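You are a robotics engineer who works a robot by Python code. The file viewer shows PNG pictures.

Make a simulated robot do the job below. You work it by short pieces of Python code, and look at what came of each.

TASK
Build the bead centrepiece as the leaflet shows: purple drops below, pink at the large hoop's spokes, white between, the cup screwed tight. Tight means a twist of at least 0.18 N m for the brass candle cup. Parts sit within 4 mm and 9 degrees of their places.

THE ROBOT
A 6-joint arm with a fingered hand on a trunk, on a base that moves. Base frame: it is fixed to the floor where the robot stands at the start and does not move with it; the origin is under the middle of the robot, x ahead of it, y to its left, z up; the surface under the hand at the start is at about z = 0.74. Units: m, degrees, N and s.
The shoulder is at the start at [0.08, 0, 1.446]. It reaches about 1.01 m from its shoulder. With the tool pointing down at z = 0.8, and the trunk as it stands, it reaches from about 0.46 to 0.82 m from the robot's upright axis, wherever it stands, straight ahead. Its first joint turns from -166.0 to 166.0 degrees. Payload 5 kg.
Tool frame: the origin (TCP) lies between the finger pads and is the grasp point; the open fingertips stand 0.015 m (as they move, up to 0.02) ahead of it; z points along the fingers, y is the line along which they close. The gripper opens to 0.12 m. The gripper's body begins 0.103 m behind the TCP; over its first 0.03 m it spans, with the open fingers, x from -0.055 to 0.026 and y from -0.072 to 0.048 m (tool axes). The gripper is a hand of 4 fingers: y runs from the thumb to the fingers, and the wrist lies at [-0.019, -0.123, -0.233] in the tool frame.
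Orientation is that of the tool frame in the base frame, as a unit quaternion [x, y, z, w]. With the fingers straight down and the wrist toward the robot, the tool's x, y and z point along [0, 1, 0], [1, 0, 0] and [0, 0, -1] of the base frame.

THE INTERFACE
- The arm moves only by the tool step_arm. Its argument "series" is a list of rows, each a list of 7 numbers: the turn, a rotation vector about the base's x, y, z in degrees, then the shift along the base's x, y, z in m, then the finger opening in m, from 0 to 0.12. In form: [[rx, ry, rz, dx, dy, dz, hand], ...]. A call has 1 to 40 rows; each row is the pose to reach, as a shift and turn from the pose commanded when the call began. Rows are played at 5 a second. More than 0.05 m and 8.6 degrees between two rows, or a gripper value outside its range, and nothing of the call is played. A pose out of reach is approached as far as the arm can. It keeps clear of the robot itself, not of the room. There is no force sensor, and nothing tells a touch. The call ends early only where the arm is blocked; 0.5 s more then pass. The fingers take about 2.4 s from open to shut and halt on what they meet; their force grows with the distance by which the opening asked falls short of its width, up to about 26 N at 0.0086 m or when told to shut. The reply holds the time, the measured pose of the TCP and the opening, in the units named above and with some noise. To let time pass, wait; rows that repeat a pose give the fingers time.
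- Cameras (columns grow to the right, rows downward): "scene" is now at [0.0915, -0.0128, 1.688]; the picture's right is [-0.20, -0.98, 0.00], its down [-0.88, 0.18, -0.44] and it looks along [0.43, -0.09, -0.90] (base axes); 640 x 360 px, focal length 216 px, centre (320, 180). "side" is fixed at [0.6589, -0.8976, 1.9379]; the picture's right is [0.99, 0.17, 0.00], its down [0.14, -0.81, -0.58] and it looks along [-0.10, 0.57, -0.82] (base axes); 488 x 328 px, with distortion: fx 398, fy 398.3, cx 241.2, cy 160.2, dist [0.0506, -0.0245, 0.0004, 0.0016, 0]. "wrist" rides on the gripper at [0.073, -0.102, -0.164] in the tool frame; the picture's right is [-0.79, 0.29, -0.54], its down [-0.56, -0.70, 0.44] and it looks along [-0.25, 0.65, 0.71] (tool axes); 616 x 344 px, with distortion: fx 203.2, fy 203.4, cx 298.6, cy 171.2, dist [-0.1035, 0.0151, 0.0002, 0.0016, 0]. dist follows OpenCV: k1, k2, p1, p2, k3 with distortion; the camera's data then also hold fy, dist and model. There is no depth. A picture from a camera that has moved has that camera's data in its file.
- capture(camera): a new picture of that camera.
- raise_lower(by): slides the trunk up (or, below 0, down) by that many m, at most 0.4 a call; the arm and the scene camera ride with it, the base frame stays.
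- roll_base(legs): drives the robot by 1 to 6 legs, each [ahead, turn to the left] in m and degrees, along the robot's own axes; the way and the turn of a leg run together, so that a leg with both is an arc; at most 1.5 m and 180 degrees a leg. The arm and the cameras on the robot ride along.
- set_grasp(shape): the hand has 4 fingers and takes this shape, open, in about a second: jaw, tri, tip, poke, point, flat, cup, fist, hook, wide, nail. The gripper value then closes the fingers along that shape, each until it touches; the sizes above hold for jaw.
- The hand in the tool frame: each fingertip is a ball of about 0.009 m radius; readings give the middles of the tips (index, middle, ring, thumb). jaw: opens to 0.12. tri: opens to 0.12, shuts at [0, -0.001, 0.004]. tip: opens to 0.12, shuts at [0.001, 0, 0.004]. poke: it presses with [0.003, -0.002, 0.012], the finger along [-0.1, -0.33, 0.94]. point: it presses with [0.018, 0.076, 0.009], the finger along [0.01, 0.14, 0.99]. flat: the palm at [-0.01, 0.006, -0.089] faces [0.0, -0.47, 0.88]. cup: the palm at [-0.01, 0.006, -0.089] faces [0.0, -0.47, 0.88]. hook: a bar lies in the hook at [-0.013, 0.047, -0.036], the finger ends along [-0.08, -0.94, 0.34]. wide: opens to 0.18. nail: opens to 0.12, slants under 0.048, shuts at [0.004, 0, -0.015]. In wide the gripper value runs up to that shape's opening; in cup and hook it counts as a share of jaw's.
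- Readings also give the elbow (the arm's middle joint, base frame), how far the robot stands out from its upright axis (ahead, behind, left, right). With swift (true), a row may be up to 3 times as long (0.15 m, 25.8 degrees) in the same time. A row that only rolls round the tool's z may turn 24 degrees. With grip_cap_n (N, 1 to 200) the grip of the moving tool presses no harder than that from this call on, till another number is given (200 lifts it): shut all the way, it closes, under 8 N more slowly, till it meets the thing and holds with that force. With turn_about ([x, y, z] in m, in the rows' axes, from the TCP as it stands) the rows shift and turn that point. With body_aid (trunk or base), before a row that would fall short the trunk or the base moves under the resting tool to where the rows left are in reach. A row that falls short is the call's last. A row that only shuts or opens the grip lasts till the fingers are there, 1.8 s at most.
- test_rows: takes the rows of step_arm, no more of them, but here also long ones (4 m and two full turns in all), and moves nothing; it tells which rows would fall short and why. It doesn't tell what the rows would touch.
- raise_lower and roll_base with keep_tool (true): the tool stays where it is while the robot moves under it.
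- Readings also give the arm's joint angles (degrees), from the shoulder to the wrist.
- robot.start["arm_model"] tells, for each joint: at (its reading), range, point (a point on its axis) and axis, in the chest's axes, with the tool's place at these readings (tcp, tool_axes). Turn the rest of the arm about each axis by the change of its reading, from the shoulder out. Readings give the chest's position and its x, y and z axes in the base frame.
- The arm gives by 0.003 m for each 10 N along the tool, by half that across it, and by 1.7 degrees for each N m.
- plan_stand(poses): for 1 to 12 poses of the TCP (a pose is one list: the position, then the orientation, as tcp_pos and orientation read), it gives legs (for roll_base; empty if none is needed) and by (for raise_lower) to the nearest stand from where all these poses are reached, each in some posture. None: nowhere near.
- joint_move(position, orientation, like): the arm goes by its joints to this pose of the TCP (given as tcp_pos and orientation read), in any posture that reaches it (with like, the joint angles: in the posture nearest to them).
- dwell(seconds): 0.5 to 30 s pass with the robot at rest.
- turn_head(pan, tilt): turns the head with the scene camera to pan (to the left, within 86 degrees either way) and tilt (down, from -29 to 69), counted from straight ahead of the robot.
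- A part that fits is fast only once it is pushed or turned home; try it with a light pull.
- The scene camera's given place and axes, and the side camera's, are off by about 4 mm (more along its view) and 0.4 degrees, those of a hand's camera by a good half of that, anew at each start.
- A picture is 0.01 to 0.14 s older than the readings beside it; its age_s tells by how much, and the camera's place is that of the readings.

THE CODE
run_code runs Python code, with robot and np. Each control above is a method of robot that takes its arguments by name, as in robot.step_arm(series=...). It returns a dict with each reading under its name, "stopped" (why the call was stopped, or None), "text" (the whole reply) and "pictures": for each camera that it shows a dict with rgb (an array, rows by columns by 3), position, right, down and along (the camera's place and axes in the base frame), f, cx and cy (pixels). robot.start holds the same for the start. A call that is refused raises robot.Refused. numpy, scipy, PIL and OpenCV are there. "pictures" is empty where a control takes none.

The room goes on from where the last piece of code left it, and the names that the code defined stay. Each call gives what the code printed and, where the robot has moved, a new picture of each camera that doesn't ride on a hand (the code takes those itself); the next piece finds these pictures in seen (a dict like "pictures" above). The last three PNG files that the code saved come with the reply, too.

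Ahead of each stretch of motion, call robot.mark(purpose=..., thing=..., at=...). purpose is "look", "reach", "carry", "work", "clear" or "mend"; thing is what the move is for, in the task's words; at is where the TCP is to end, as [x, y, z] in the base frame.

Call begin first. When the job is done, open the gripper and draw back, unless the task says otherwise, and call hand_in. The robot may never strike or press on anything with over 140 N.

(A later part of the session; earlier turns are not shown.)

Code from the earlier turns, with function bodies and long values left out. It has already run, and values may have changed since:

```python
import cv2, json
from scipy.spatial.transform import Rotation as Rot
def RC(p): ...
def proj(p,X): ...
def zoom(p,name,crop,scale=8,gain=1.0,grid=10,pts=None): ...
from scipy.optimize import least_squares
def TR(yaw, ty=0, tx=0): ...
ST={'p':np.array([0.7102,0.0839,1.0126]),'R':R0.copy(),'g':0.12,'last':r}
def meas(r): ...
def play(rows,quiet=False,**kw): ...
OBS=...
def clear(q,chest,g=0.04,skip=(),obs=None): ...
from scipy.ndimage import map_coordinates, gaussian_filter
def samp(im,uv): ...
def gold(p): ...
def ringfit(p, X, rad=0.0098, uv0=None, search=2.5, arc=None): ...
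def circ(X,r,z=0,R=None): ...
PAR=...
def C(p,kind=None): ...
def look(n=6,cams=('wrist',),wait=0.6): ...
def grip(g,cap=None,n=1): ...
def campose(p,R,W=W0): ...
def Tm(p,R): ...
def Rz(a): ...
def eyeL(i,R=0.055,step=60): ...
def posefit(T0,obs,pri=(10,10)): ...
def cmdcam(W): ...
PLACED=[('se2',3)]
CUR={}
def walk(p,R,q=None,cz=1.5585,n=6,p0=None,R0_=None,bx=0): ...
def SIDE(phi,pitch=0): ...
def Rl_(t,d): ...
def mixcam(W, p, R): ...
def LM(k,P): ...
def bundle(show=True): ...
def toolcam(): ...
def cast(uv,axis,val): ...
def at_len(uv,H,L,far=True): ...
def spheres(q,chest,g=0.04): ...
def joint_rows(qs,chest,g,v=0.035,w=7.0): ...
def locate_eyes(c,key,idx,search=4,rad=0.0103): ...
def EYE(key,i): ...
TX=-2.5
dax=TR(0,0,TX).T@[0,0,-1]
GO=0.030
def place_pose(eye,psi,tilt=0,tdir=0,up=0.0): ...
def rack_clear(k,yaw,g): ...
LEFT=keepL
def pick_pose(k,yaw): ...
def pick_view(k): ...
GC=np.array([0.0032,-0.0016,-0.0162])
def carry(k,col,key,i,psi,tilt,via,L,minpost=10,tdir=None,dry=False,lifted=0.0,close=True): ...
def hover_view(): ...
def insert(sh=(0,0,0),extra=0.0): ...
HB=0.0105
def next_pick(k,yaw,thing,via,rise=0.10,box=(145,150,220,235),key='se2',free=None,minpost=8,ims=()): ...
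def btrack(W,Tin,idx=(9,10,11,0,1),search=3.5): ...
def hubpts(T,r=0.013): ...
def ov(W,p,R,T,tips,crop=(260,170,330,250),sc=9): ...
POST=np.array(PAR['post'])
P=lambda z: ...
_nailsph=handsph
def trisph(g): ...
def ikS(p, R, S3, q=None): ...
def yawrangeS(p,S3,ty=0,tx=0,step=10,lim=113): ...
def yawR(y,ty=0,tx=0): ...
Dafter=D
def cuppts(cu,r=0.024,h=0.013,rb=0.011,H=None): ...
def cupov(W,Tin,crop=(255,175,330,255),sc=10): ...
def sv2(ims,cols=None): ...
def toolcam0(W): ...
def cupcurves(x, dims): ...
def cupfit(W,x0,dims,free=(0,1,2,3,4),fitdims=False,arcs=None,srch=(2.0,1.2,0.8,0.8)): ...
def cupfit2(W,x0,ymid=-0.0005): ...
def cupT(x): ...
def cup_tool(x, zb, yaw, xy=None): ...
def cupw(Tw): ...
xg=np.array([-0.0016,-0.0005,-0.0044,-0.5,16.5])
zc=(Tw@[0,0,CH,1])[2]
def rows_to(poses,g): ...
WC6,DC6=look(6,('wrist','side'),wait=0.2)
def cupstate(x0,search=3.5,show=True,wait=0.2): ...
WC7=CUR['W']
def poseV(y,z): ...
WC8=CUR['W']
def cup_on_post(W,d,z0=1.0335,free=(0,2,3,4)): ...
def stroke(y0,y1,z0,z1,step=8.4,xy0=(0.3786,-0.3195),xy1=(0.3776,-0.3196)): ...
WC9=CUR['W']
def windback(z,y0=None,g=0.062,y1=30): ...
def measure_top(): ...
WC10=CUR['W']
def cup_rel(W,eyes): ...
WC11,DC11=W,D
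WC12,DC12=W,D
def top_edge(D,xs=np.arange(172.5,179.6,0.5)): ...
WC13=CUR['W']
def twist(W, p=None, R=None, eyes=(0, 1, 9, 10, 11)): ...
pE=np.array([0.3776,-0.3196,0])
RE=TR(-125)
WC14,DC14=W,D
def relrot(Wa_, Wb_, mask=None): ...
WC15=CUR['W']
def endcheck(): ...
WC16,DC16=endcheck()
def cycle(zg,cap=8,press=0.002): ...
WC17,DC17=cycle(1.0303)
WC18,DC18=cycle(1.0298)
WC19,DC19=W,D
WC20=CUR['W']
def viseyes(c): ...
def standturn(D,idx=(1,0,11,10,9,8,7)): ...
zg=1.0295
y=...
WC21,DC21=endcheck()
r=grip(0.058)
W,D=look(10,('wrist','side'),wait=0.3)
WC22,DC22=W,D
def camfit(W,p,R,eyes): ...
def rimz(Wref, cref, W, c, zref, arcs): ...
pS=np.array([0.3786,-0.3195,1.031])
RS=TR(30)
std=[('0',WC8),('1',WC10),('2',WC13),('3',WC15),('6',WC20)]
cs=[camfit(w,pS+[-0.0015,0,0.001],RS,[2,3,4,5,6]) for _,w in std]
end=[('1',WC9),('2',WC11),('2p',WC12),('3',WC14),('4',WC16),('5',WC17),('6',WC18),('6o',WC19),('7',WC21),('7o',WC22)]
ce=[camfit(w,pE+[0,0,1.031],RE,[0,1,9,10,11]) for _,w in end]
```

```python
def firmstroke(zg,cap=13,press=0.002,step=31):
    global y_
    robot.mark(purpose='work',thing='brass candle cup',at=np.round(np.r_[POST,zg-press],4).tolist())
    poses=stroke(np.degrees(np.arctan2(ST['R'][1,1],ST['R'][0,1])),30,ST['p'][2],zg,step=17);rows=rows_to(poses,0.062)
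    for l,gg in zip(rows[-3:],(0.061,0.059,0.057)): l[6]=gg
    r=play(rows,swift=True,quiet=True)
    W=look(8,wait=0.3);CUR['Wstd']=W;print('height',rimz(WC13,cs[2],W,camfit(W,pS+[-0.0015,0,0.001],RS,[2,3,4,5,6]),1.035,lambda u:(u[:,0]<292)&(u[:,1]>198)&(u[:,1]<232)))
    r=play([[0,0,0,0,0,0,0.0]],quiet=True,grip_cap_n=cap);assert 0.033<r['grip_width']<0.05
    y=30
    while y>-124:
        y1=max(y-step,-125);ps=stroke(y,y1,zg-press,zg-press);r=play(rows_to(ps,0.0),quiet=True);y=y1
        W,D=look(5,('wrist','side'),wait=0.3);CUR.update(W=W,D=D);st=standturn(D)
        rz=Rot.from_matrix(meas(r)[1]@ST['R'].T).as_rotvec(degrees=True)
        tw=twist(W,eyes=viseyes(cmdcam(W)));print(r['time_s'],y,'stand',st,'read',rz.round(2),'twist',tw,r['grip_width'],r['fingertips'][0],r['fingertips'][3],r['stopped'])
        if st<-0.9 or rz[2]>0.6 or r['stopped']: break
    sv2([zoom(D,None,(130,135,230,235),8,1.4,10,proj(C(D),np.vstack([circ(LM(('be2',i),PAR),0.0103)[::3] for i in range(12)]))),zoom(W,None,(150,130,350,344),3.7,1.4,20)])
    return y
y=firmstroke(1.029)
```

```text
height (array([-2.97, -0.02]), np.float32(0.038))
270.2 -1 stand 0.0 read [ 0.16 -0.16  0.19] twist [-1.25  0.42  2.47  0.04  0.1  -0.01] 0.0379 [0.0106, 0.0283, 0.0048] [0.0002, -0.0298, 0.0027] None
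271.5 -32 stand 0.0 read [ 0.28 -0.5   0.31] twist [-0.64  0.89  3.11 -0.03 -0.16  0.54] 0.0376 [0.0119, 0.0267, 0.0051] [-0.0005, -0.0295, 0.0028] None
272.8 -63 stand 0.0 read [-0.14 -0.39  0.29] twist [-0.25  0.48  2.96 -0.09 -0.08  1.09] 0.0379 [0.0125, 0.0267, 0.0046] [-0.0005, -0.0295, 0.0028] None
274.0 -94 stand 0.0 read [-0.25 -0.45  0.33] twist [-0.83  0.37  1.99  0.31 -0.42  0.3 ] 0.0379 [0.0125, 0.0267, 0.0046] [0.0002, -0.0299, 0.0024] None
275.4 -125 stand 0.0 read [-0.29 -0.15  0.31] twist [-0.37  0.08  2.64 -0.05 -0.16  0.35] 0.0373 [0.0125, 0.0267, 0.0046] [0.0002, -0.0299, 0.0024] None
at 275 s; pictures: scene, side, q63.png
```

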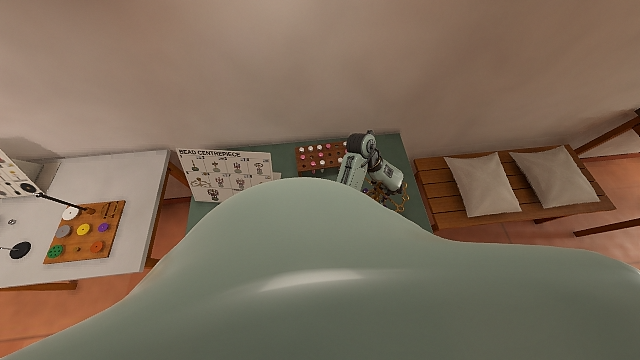

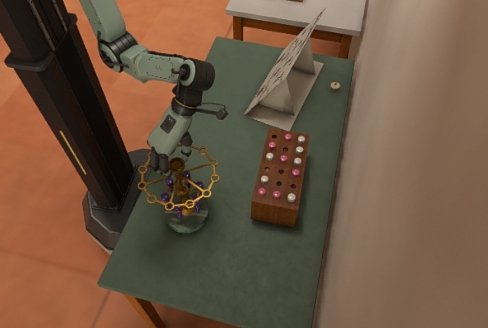

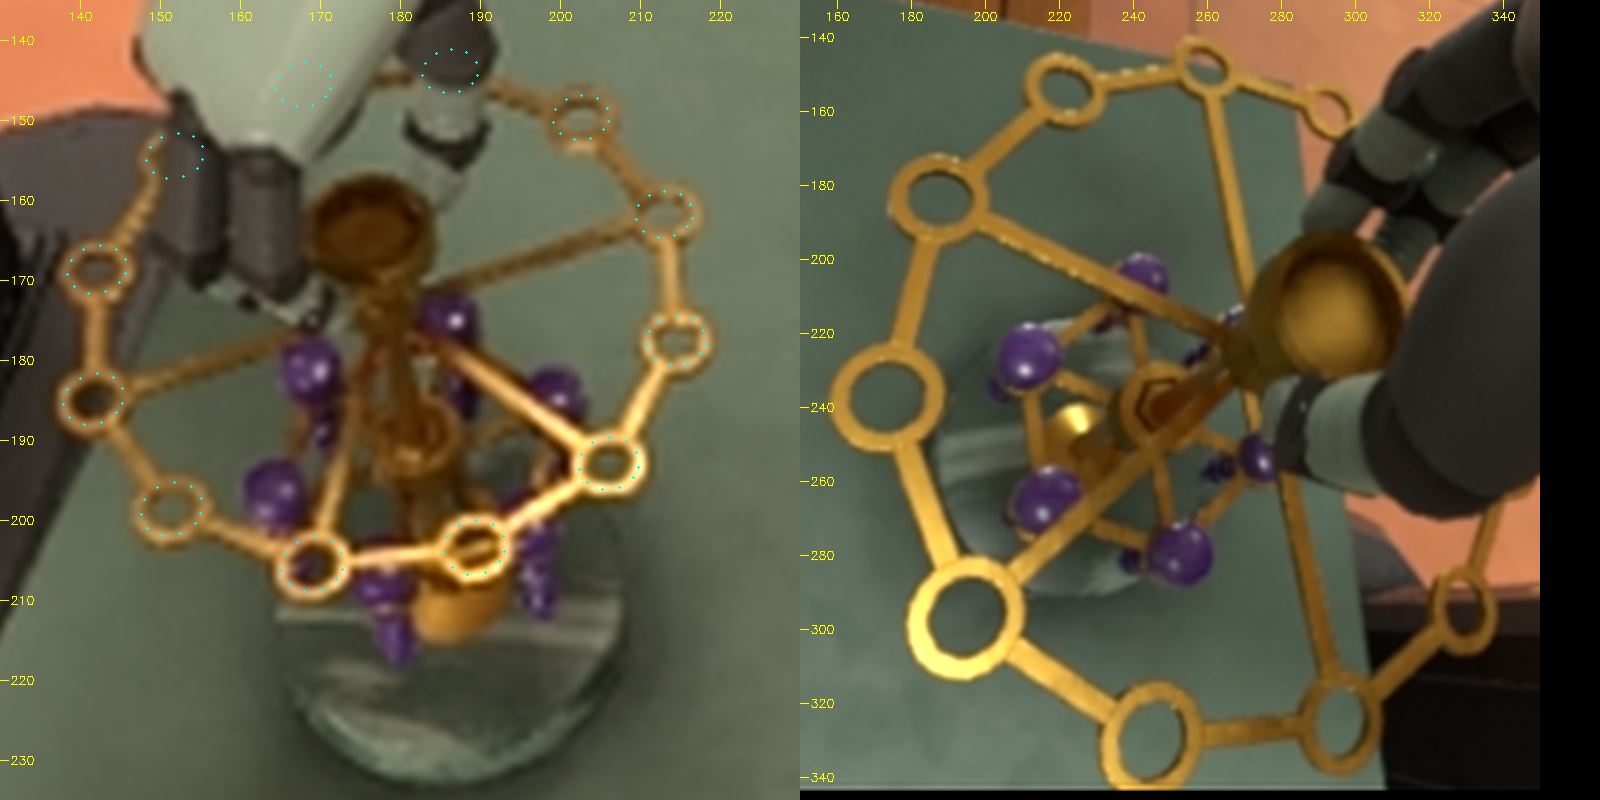

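```python
W,D=look(12,('wrist','side'),wait=0.3);WC23,DC23=W,D
c_=camfit(W,pE+[0,0,1.031],RE,[0,1,9,10,11]);ar=lambda u:(u[:,1]<226)&(u[:,0]<312)
print('vs 4',rimz(WC16,ce[4],W,c_,1.034,ar),'vs 7',rimz(WC21,ce[8],W,c_,1.032,ar),'vs 6',rimz(WC18,ce[6],W,c_,1.0326,ar),'edge',top_edge(D))
print('7 vs 6',rimz(WC18,ce[6],WC21,ce[8],1.0326,ar))
print(relrot(WC9,W)[0],relrot(WC21,W)[0])
sv2([zoom(d_,None,(160,150,195,185),17,1.8,10) for d_ in (DC18,DC21,DC23)])
sv2([zoom(w_,None,(262,180,322,245),10,2.2,10) for w_ in (WC18,WC21,WC23)])
```

```text
vs 4 (array([-2.53, -0.07]), np.float32(0.048)) vs 7 (array([-0.64,  0.05]), np.float32(0.041)) vs 6 (array([-1.26, -0.25]), np.float32(0.064)) edge 157.14057172139485
7 vs 6 (array([-0.6 , -0.31]), np.float32(0.079))
[-0.07  0.08  0.41] [-0.23 -0.09  0.28]
at 275 s; pictures: q64.png, q65.png
```

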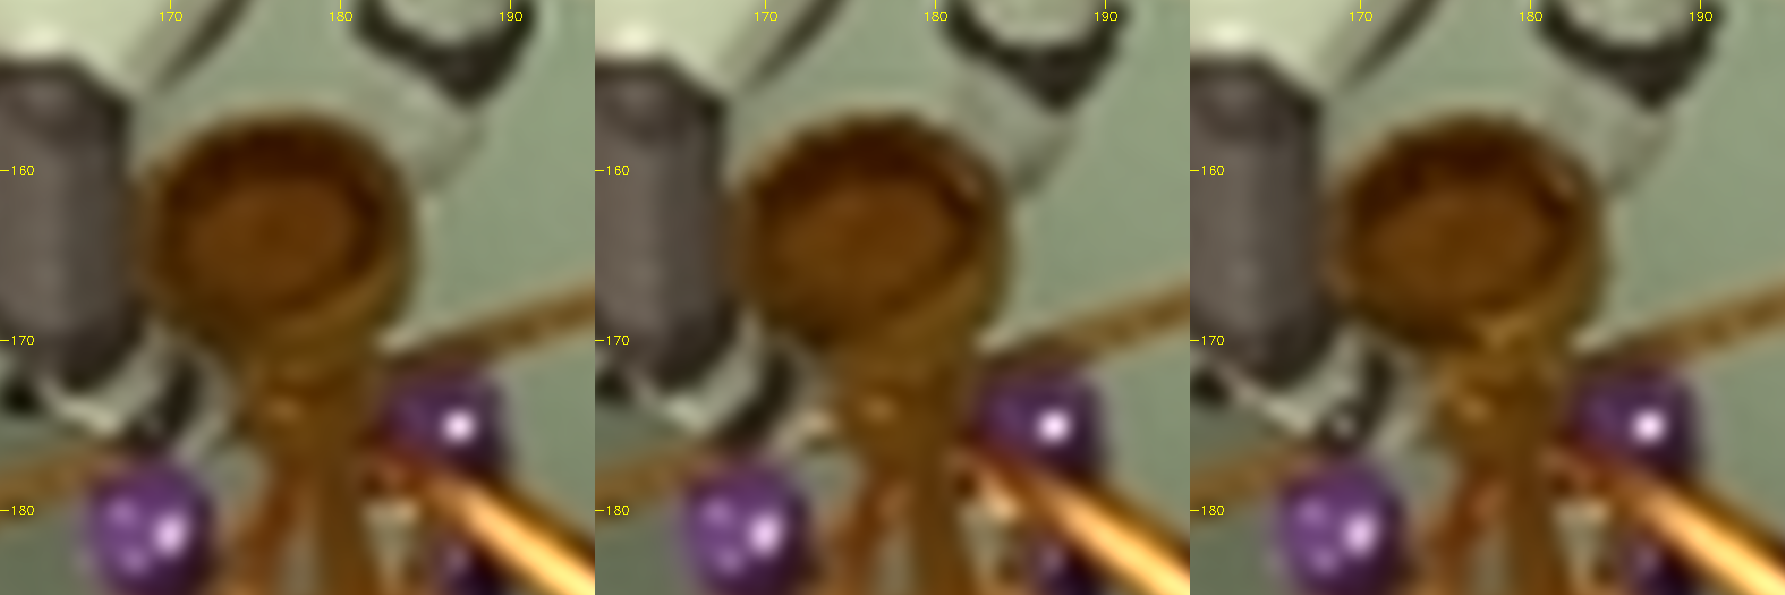

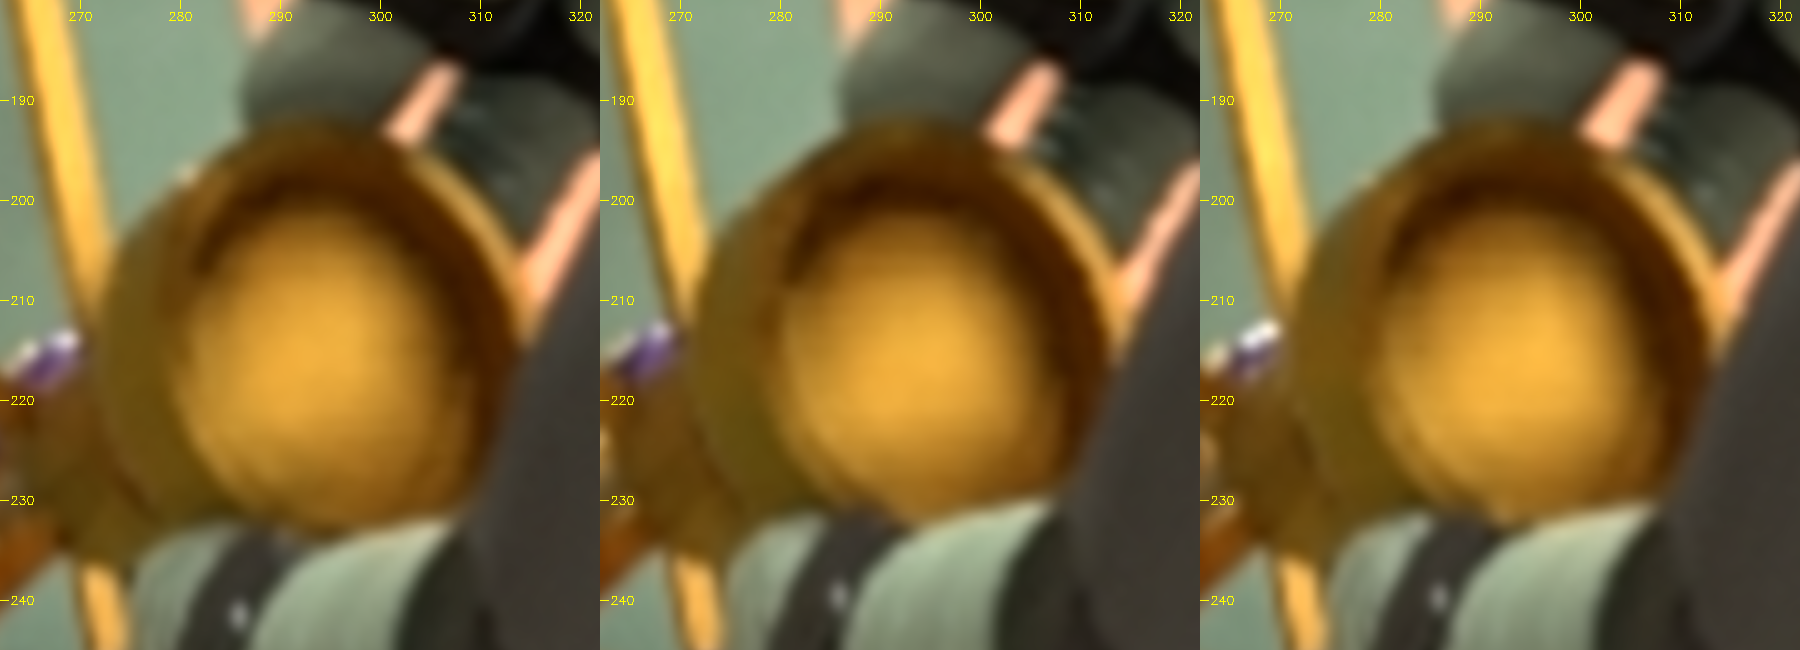

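```python
robot.mark(purpose='work',thing='brass candle cup',at=np.round(np.r_[POST,1.026],4).tolist())
r=grip(0.058)
y=firmstroke(1.0284,step=39)
W=CUR['W']
if y==-125: print('vs 8',rimz(WC23,c_,W,camfit(W,pE+[0,0,1.031],RE,[0,1,9,10,11]),1.0317,ar),'edge',top_edge(CUR['D']))
```

```text
t 276.9 n 1 p [ 0.3759 -0.3184  1.0276] err mm [-1.7  1.2  0.6] rot [-0.33  0.1   0.31] w 0.058 tips [0.0111, 0.0381, 0.0055] [0.0001, -0.0404, 0.0035] chest 1.5576 q [30.5, 5.9, 0.0, 108.2, -40.5, -111.3, 78.1]
height (array([-3.48, -0.2 ]), np.float32(0.037))
282.7 -9 stand 0.0 read [ 0.24 -0.1   0.08] twist [-1.25  0.98  2.25 -0.11  0.13  0.57] 0.0386 [0.0108, 0.0275, 0.0033] [0.0002, -0.0303, 0.0025] None
284.3 -48 stand 0.0 read [0.11 0.04 0.2 ] twist [-1.12  0.59  2.01 -0.16 -0.01  0.25] 0.0382 [0.0113, 0.0266, 0.0031] [0.0009, -0.0297, 0.0026] None
285.9 -87 stand 0.0 read [ 0.01 -0.57  0.32] twist [-0.36 -0.07  1.2   0.42 -0.4   0.25] 0.0387 [0.0113, 0.0266, 0.0031] [-0.001, -0.0299, 0.0035] None
287.4 -125 stand 0.0 read [-0.47 -0.33  0.2 ] twist [-0.03 -0.45  1.53 -0.01 -0.11  0.35] 0.0392 [0.0113, 0.0266, 0.0031] [-0.0008, -0.0301, 0.0036] None
vs 8 (array([-0.47,  0.12]), np.float32(0.069)) edge 157.28128089904786
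at 287 s; pictures: scene, side, q66.png
```

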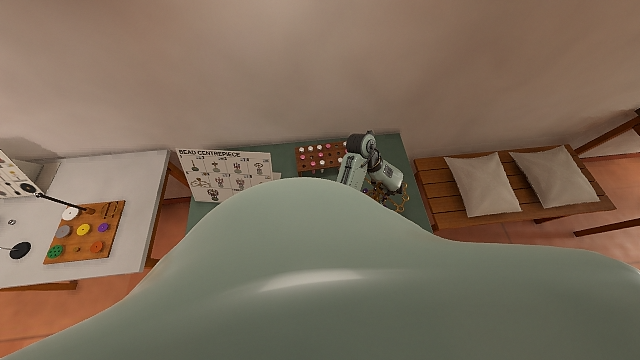

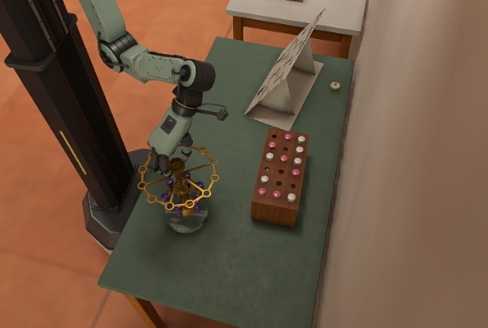

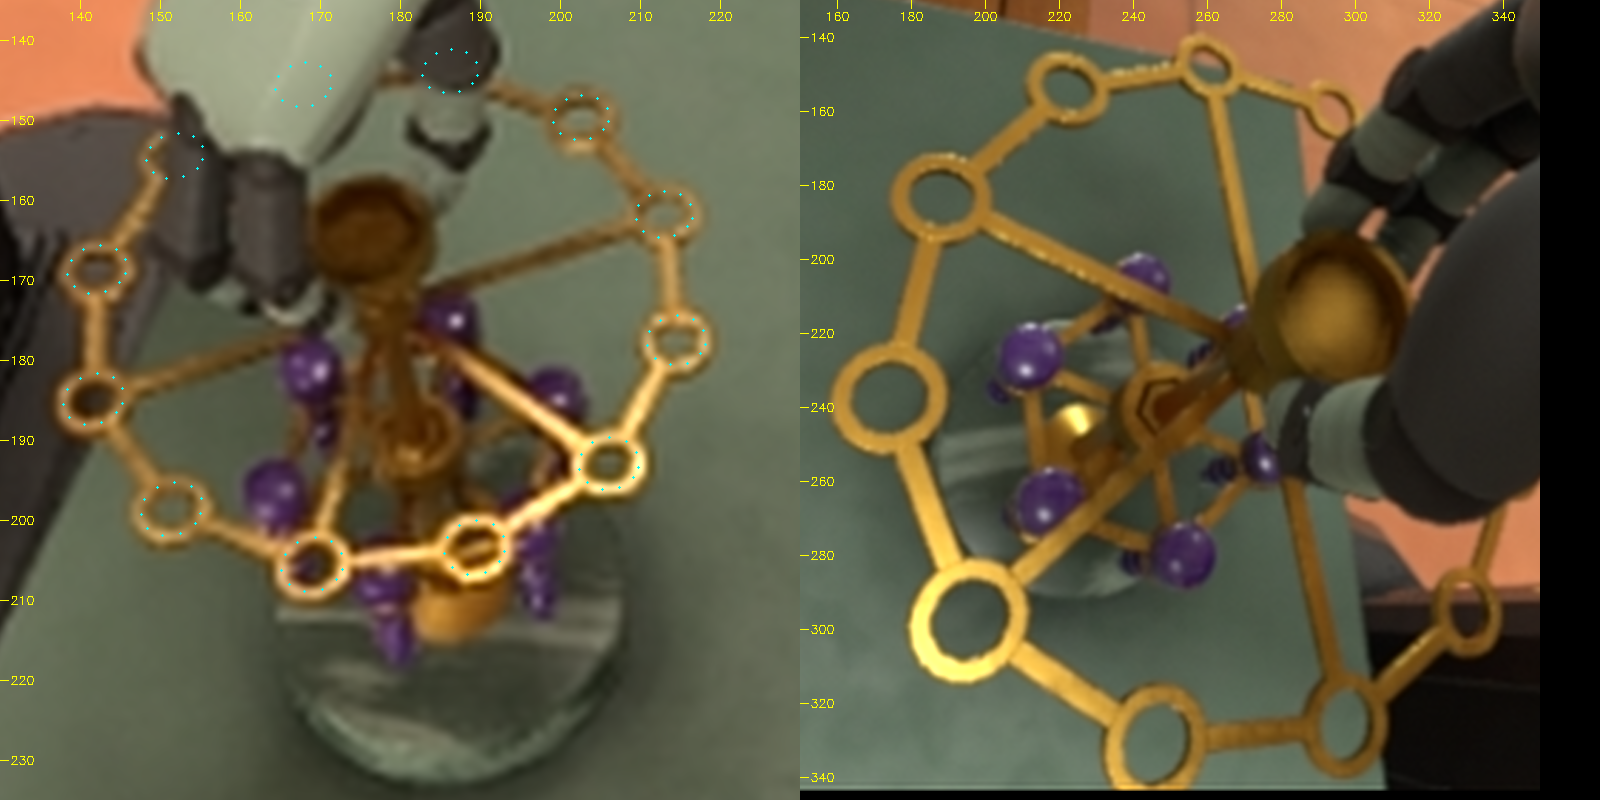

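```python
p7,R7=cup_tool(xg,zc-0.0015-0.0006*18/19,-105);p6=p7.copy();p7=p7+[0.0006,-0.0003,-0.0035]
ims=[]
for w_,p_ in ((WC6,p6),(WC7,p7)):
    cc=camfit(w_,p_,R7,[0,1,2,3,9,10,11])
    hd=cc['position'][:2]-POST;hd/=np.linalg.norm(hd);n=np.array([-hd[1],hd[0],0])
    # unroll the near side of a cylinder of radius r about the post
    for r_ in (0.0125,):
        zs=np.arange(1.025,0.978,-0.0001);an=np.radians(np.arange(-80,80,0.4));Z_,A_=np.meshgrid(zs,an,indexing='ij')
        X=np.c_[POST[0]+r_*(np.cos(A_)*hd[0]+np.sin(A_)*n[0]).ravel(),POST[1]+r_*(np.cos(A_)*hd[1]+np.sin(A_)*n[1]).ravel(),Z_.ravel()]
        u=proj(cc,X).astype(np.float32);im=cv2.remap(w_['f32'],u[:,0].reshape(Z_.shape),u[:,1].reshape(Z_.shape),cv2.INTER_LANCZOS4);im=np.clip(im*2.6,0,255).astype(np.uint8)
        for z in np.arange(0.98,1.025,0.005): yy=int((1.025-z)/0.0001);cv2.line(im,(0,yy),(15,yy),(255,255,0),1);cv2.putText(im,'%.3f'%z,(18,yy+4),0,.4,(255,255,0),1)
        ims.append(im)
    pts=np.vstack([circ(np.r_[POST,1.002],0.013),circ(np.r_[POST,0.9823],0.013)])
    ims.append(zoom(w_,None,(250,200,290,240),11.7,2.6,10,proj(cc,pts)))
sv2(ims)
```

```text
at 287 s; pictures: q67.png
```

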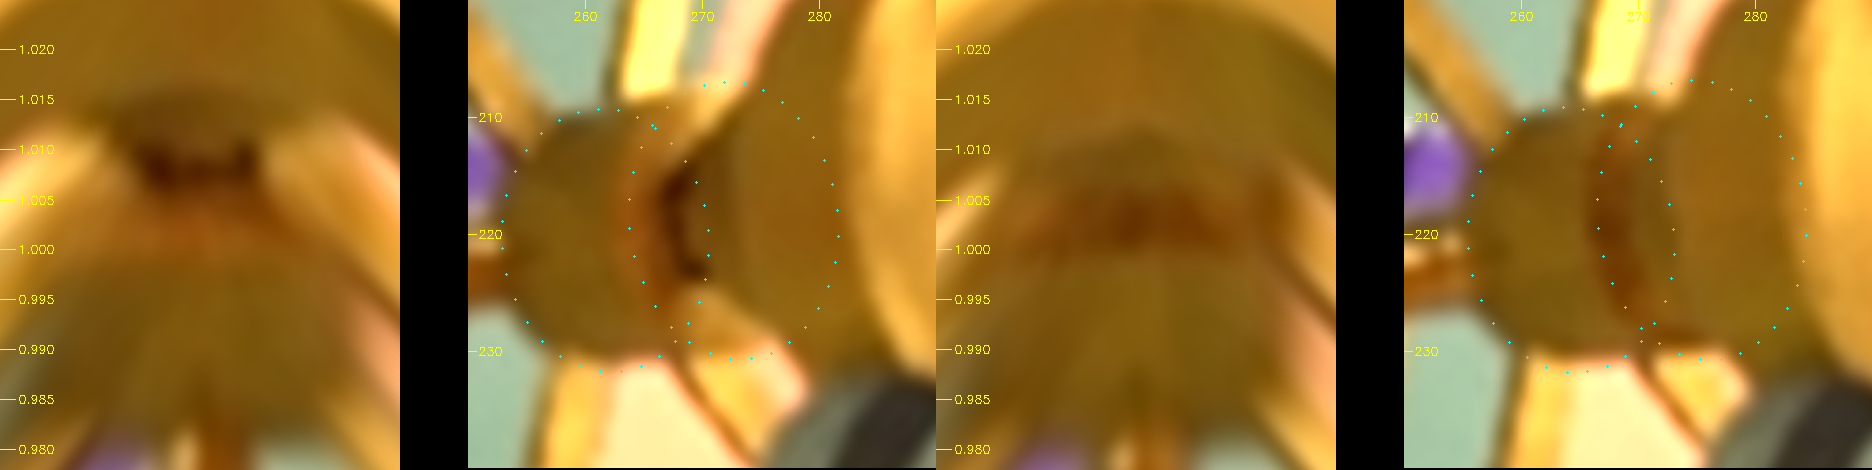

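```python
WC24=CUR['W'];c24=camfit(WC24,pE+[0,0,1.031],RE,[0,1,9,10,11])
robot.mark(purpose='work',thing='brass candle cup',at=np.round(np.r_[POST,1.026],4).tolist())
r=grip(0.058)
y=firmstroke(1.0278,step=31,press=0.0025)
W=CUR['W']
if y==-125: print('vs 9',rimz(WC24,c24,W,camfit(W,pE+[0,0,1.031],RE,[0,1,9,10,11]),1.0312,ar),'edge',top_edge(CUR['D']))
```

```text
t 289.1 n 1 p [ 0.3754 -0.3203  1.0259] err mm [-2.2 -0.7 -0.5] rot [-0.43 -0.22  0.34] w 0.0583 tips [0.0109, 0.0372, 0.0034] [0.0002, -0.0392, 0.0025] chest 1.5564 q [30.5, 5.7, 0.0, 108.2, -40.3, -111.0, 78.3]
height (array([-3.7 ,  0.05]), np.float32(0.028))
295.0 -1 stand 0.0 read [ 0.    0.   -0.05] twist [-1.38  0.9   3.23 -0.04  0.2   0.13] 0.039 [0.0104, 0.0267, 0.0042] [-0.0001, -0.0304, 0.0036] None
296.3 -32 stand 0.0 read [ 0.37 -0.19  0.41] twist [-0.67  1.4   3.72  0.03 -0.08  0.38] 0.039 [0.0104, 0.0267, 0.0042] [-0.0001, -0.0304, 0.0036] None
297.7 -63 stand -0.75 read [-0.03 -0.36  0.07] twist [-0.07  0.76  3.38 -0.01 -0.06  1.19] 0.0389 [0.0104, 0.0267, 0.0042] [-0.0001, -0.0304, 0.0036] None
299.1 -94 stand -1.75 read [-0.36 -0.56  0.22] twist [ 0.48  0.4   3.33  0.35 -0.54  2.36] 0.0388 [0.0119, 0.0272, 0.0047] [-0.0022, -0.0293, 0.0027] None
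at 299 s; pictures: scene, side, q68.png
```

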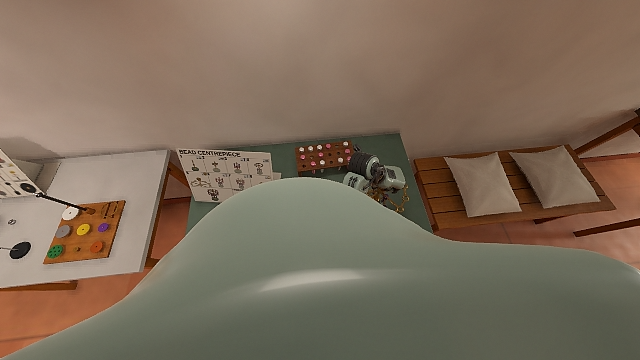

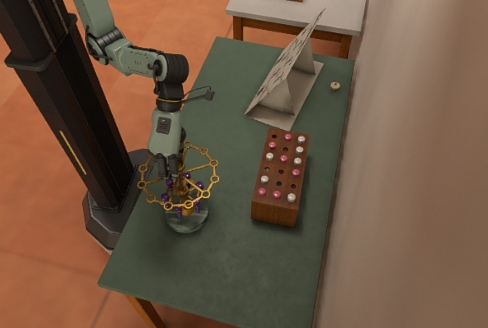

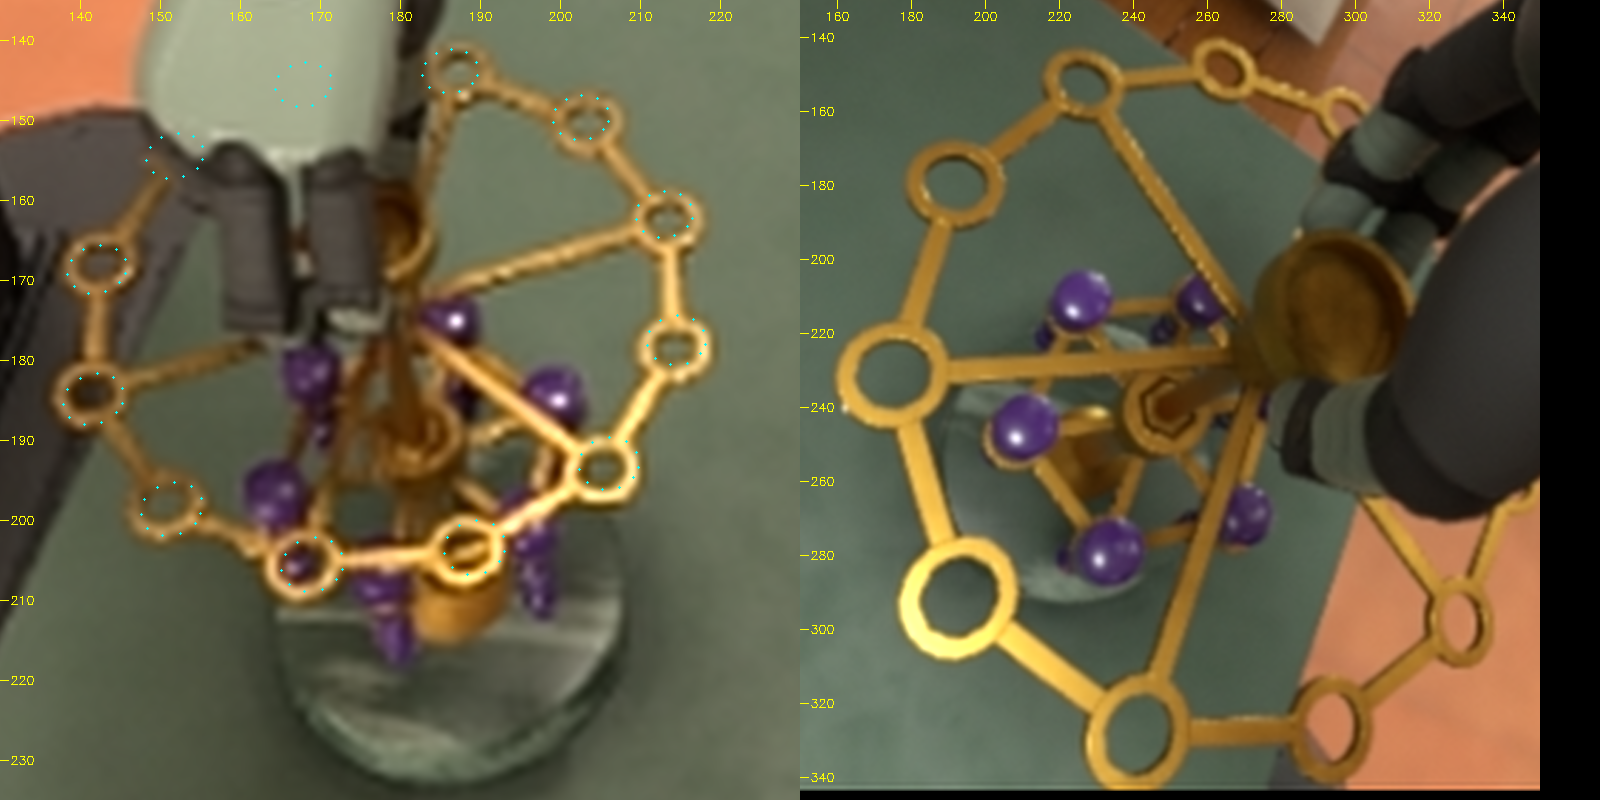

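```python
def baseturn(Da,Db):
    # turn of the marble foot and of the small hoop's heads between two side pictures
    c=C(Da);out=[]
    fa,fb=[np.log(gaussian_filter(d_['f32'],(0.5,0.5,0))+10) for d_ in (Da,Db)]
    a=np.radians(np.arange(-150,-20,2.0));P1=np.vstack([np.c_[r_*np.cos(a),r_*np.sin(a),0*a+0.762] for r_ in np.arange(0.036,0.063,0.002)])
    a=np.radians(np.arange(0,360,15.0));P2=np.vstack([np.c_[LM(('se2',j),PAR)[0]-POST[0]+r_*np.cos(a),LM(('se2',j),PAR)[1]-POST[1]+r_*np.sin(a),0*a+0.89] for j in (2,3) for r_ in (0.006,0.009,0.012,0.014)])
    for P in (P1,P2):
        def S_(f,th):
            u=proj(c,P@Rz(th).T+np.r_[POST,0]);v=np.stack([samp(f[...,k],u) for k in range(3)],1);return v-v.mean(0)
        A=S_(fa,0);th=np.arange(-32,4,0.1);e=[np.mean(np.abs(S_(fb,t)-A)) for t in th];out.append(round(th[int(np.argmin(e))],1))
    return out
W,D=look(12,('wrist','side'),wait=0.3);WC25,DC25=W,D
print(baseturn(DC18,DC25),baseturn(Dafter,DC25),baseturn(Dafter,DC18),standturn(D))
sv2([zoom(d_,None,(150,165,220,240),12,1.6,10) for d_ in (DC18,DC25)])
```

```text
[np.float64(-3.4), np.float64(0.5)] [np.float64(0.1), np.float64(1.9)] [np.float64(3.3), np.float64(0.7)] -1.75
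at 299 s; pictures: q69.png
```

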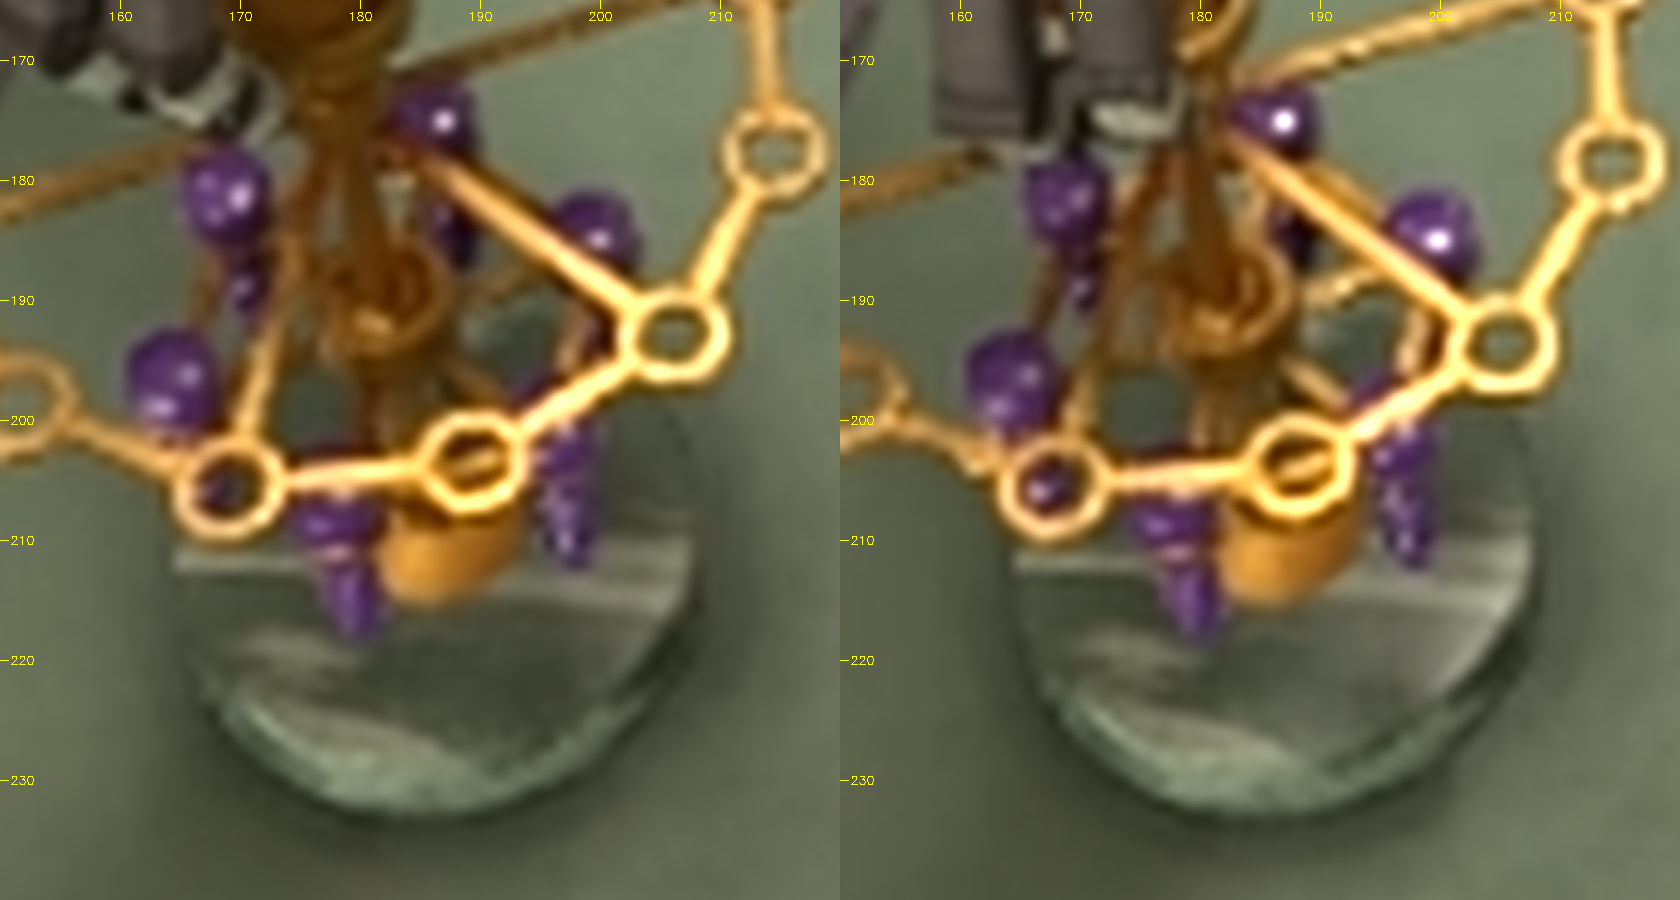

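```python
def marble(Da,Db):
    c=C(Da);fa,fb=[np.log(d_['f32'].mean(-1)+10) for d_ in (Da,Db)];fa,fb=[gaussian_filter(f,0.6)-gaussian_filter(f,2.0) for f in (fa,fb)]
    a=np.radians(np.r_[np.arange(-165,-125,1.5),np.arange(-100,-60,1.5),np.arange(-20,15,1.5)]);P=np.vstack([np.c_[r_*np.cos(a),r_*np.sin(a),0*a+0.762] for r_ in np.arange(0.044,0.062,0.002)])
    S_=lambda f,th:samp(f,proj(c,P@Rz(th).T+np.r_[POST,0]))
    A=S_(fa,0);th=np.arange(-35,4,0.1);e=[np.corrcoef(S_(fb,t),A)[0,1] for t in th];return round(float(th[int(np.argmax(e))]),1),round(float(max(e)),2)
print(marble(DC18,DC25),marble(Dafter,DC25))
def piece(y0,y1,z):
    r=play(rows_to(stroke(y0,y1,z,z),0.0),quiet=True)
    W,D=look(8,('wrist','side'),wait=0.3);CUR.update(W=W,D=D);st=standturn(D);mb=marble(DC25,D)
    rz=Rot.from_matrix(meas(r)[1]@ST['R'].T).as_rotvec(degrees=True)
    print(r['time_s'],y1,'hoop',st,'marble',mb,'read',rz.round(2),'dz',round((meas(r)[0][2]-ST['p'][2])*1000,1),r['grip_width'],r['fingertips'][0],r['fingertips'][1],r['fingertips'][3],r['stopped']);return st,mb,rz
robot.mark(purpose='work',thing='brass candle cup',at=np.round(ST['p'],4).tolist())
st,mb,rz=piece(-94,-110,1.0253)
if st>-6 and mb[0]>-1.5: st,mb,rz=piece(-110,-125,1.0253)
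sv2([zoom(d_,None,(130,135,230,240),8.5,1.5,10) for d_ in (DC25,CUR['D'])])
```

```text
(-0.1, 0.96) (0.1, 0.98)
300.1 -110 hoop -2.25 marble (0.1, 0.99) read [-0.44 -0.5   1.13] dz 1.0 0.0381 [0.0119, 0.0272, 0.0047] [-0.0116, 0.0272, 0.0044] [-0.0022, -0.0293, 0.0027] None
301.2 -125 hoop -8.0 marble (-4.8, 0.84) read [-0.03 -0.11  0.67] dz 0.6 0.0378 [0.0115, 0.028, 0.0049] [-0.0119, 0.0266, 0.0042] [-0.0022, -0.0293, 0.0027] None
at 302 s; pictures: scene, side, q70.png
```

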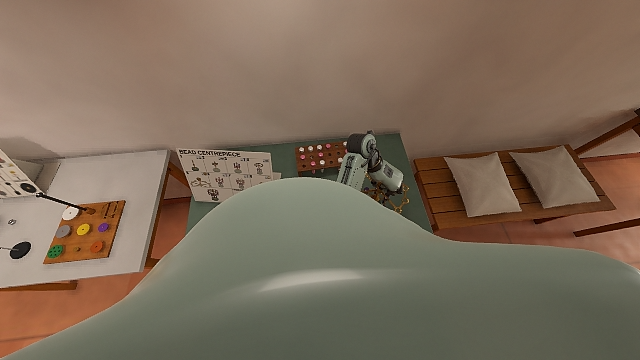

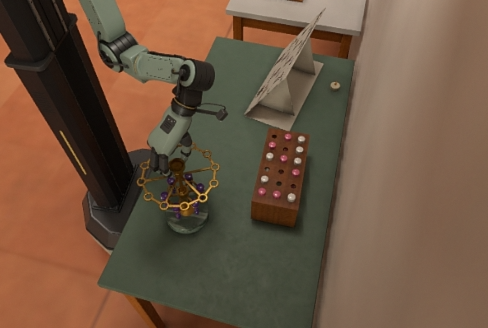

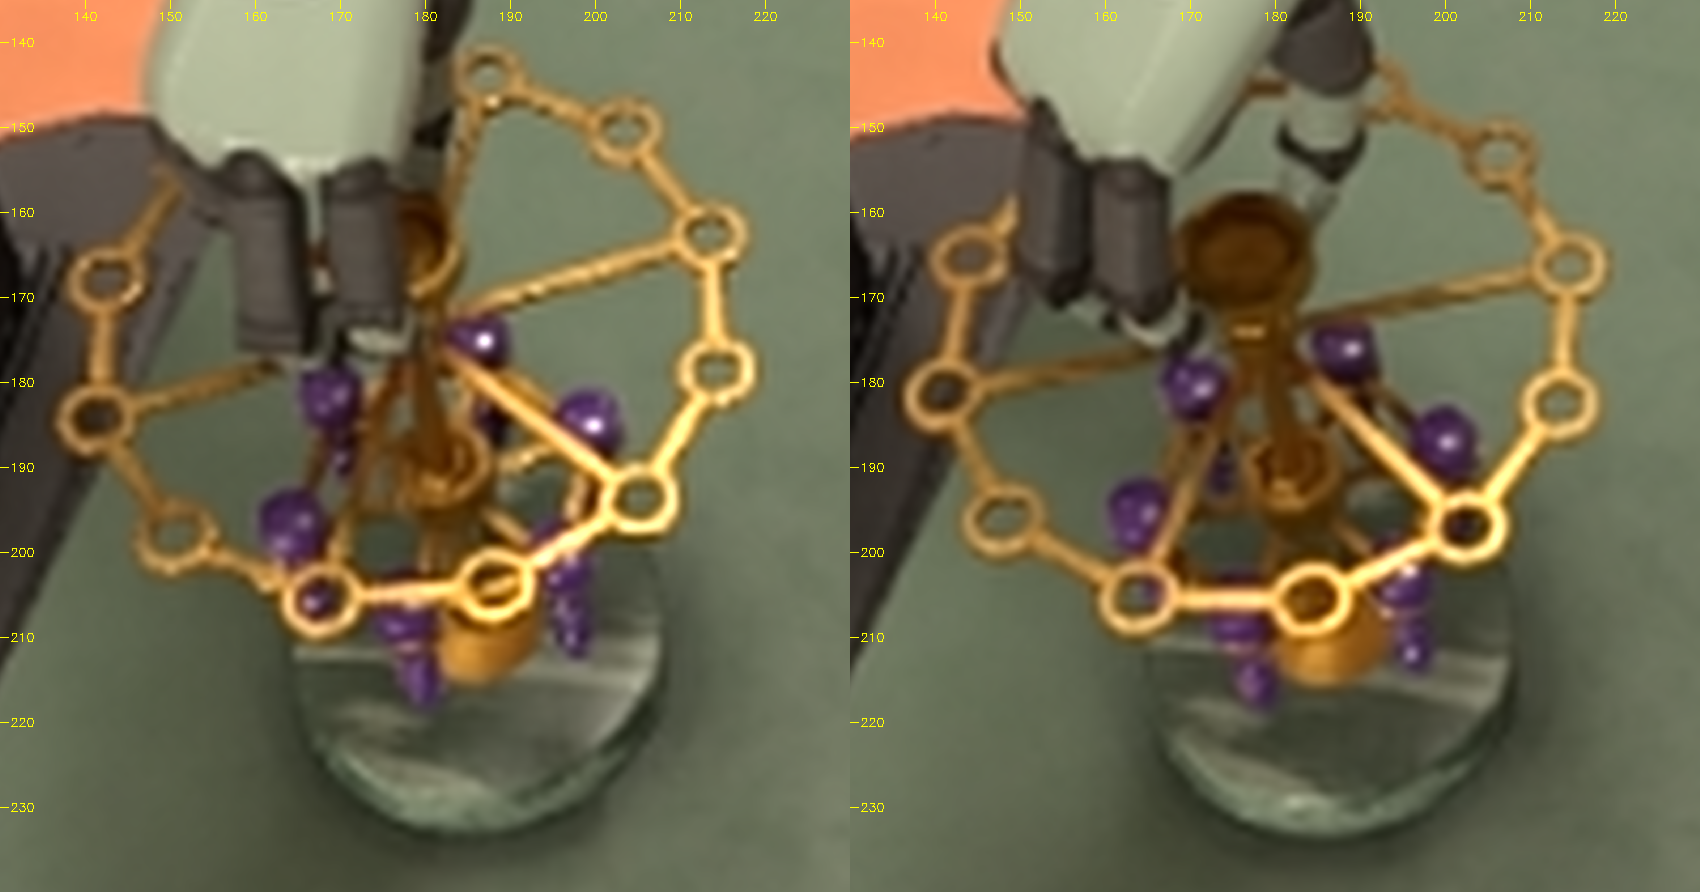

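```python
WC26=look(8,wait=0.2)
robot.mark(purpose='clear',thing='brass candle cup',at=np.round(ST['p']+[0,0,0.05],4).tolist())
r=grip(0.060)
WC27,DC27=look(12,('wrist','side'),wait=0.3)
print('spring-back',relrot(WC26,WC27)[0],'marble',marble(DC25,DC27))
cd=C(DC27);T11=Tm(PAR['be2'][:3],Rz(PAR['be2'][3]+standturn(DC27)))
od2=[(cd,eyeL(i,0.105,30),ringfit(cd,T11[:3,:3]@eyeL(i,0.105,30)+T11[:3,3],0.0103,None,1.5),0.15) for i in (2,1,0,11,10,9,8,7,6)]
Tb3=posefit(T11,od2,(1.5,30))
handsph=_nailsph
print(GO,GC,TX,HB,dax,PLACED,sorted(LEFT))
LEFT0=set(LEFT)
for k in [(0,1),(0,5),(1,2),(2,3),(1,5),(1,0),(0,4),(0,2),(2,2),(2,5),(2,0),(2,1)]:
    out=[]
    for yaw in (-95,-85,-70,-60,-48,-35,-25,-10,0,15,30,42):
        cl=rack_clear(k,yaw,GO) if len(LEFT)>1 else (99,)
        p_,R_=pick_pose(k,yaw);q,e,ch=ikS(p_,R_,(0.083,0,1.557));lf=clear(q,ch,GO,obs={'l':OBS['leaflet']})['l'][0]
        out.append('%d:%s%s'%(yaw,int(cl[0]),'X' if e>1 or q[3]<18 else ('L%d'%lf if lf<35 else '')))
    print(k,' '.join(out));LEFT.discard(k)
LEFT.update(LEFT0)
```

```text
t 304.8 n 1 p [ 0.3763 -0.3197  1.0246] err mm [-1.3 -0.1 -0.7] rot [-0.14 -0.07  0.09] w 0.0592 tips [0.0117, 0.0394, 0.0053] [-0.0003, -0.0405, 0.0041] chest 1.5568 q [30.6, 5.8, 0.0, 108.0, -40.1, -111.1, 78.4]
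spring-back [ 0.04 -0.   -0.15] marble (-6.4, 0.65)
pose [ 0.3795 -0.3212  0.9807] [ -0.1158  -1.4617 -12.6309] rms 1.95 sd [0.33 0.6  0.99 0.28 0.25 0.13]
0.03 [ 0.0032 -0.0016 -0.0162] -2.5 0.0105 [ 0.     -0.0436  0.999 ] [('se2', 3), ('se2', 4), ('se2', 0), ('se2', 1), ('se2', 5), ('se2', 2)] [(0, 1), (0, 2), (0, 4), (0, 5), (1, 0), (1, 2), (1, 5), (2, 0), (2, 1), (2, 2), (2, 3), (2, 5)]
(0, 1) -95:-9L33 -85:-7 -70:0L29 -60:2L25 -48:1 -35:5 -25:8 -10:10 0:8 15:8 30:2 42:1
(0, 5) -95:-10 -85:-10 -70:-4 -60:3 -48:10 -35:1 -25:-5 -10:-8 0:-8 15:-3 30:5 42:7X
(1, 2) -95:11 -85:12 -70:6 -60:2 -48:1 -35:1 -25:-5 -10:-10 0:-10 15:-7 30:2 42:1
(2, 3) -95:-10X -85:-10X -70:-4 -60:3 -48:11 -35:18 -25:22 -10:28 0:30 15:24 30:17X 42:10X
(1, 5) -95:24X -85:16 -70:4 -60:-2 -48:-5 -35:-1 -25:-5 -10:-8 0:-8 15:-3 30:5X 42:7X
(1, 0) -95:23X -85:16L13 -70:6L23 -60:2L19 -48:1L-1 -35:1L6 -25:-5L25 -10:-8 0:-8 15:-3 30:5 42:7
(0, 4) -95:20 -85:21 -70:28 -60:34 -48:36 -35:34 -25:36 -10:42 0:42 15:34 30:31 42:34
(0, 2) -95:67 -85:71 -70:60 -60:52 -48:42 -35:34 -25:28 -10:25 0:26 15:32 30:30 42:24
(2, 2) -95:-10X -85:-10X -70:-4 -60:3 -48:11 -35:18 -25:22 -10:28 0:30 15:24 30:17 42:10X
(2, 5) -95:108X -85:109X -70:114X -60:119 -48:128 -35:139 -25:148 -10:161 0:159 15:148X 30:134X 42:125X
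(2, 0) -95:-9X -85:-7X -70:0L21 -60:5L24 -48:7L34 -35:8L11 -25:8L9 -10:10 0:11 15:13 30:17 42:11
(2, 1) -95:99X -85:99X -70:99 -60:99 -48:99 -35:99 -25:99 -10:99 0:99 15:99 30:99 42:99X
at 305 s; pictures: scene, side
```

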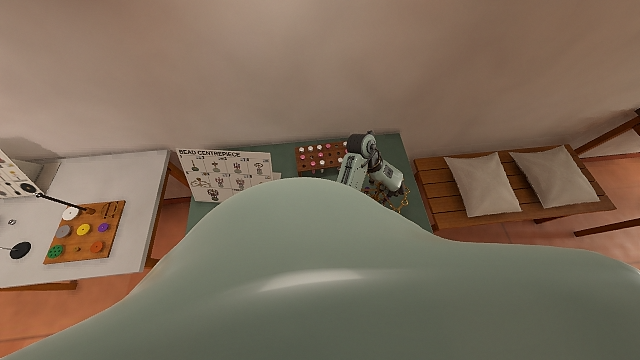

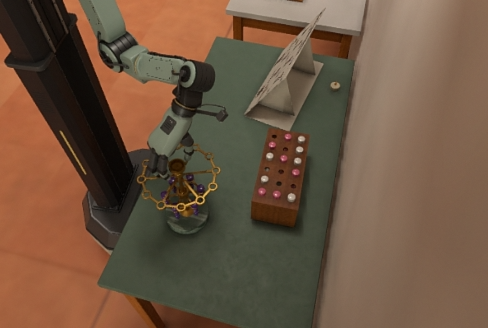

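```python
D26=CUR['D']
hp=np.vstack([circ(eyeL(i,0.105,30),0.0103)[::3] for i in range(12)])@Tb3[:3,:3].T+Tb3[:3,3]
sv2([zoom(D26,None,(130,135,230,240),8.5,1.5,10),zoom(DC27,None,(130,135,230,240),8.5,1.5,10,proj(cd,hp))])
sv2([zoom(w_,None,(150,130,350,344),4,1.4,20) for w_ in (WC24,WC27)])
print(standturn(D26),standturn(DC27))
```

```text
-8.0 -13.5
at 305 s; pictures: q71.png, q72.png
```

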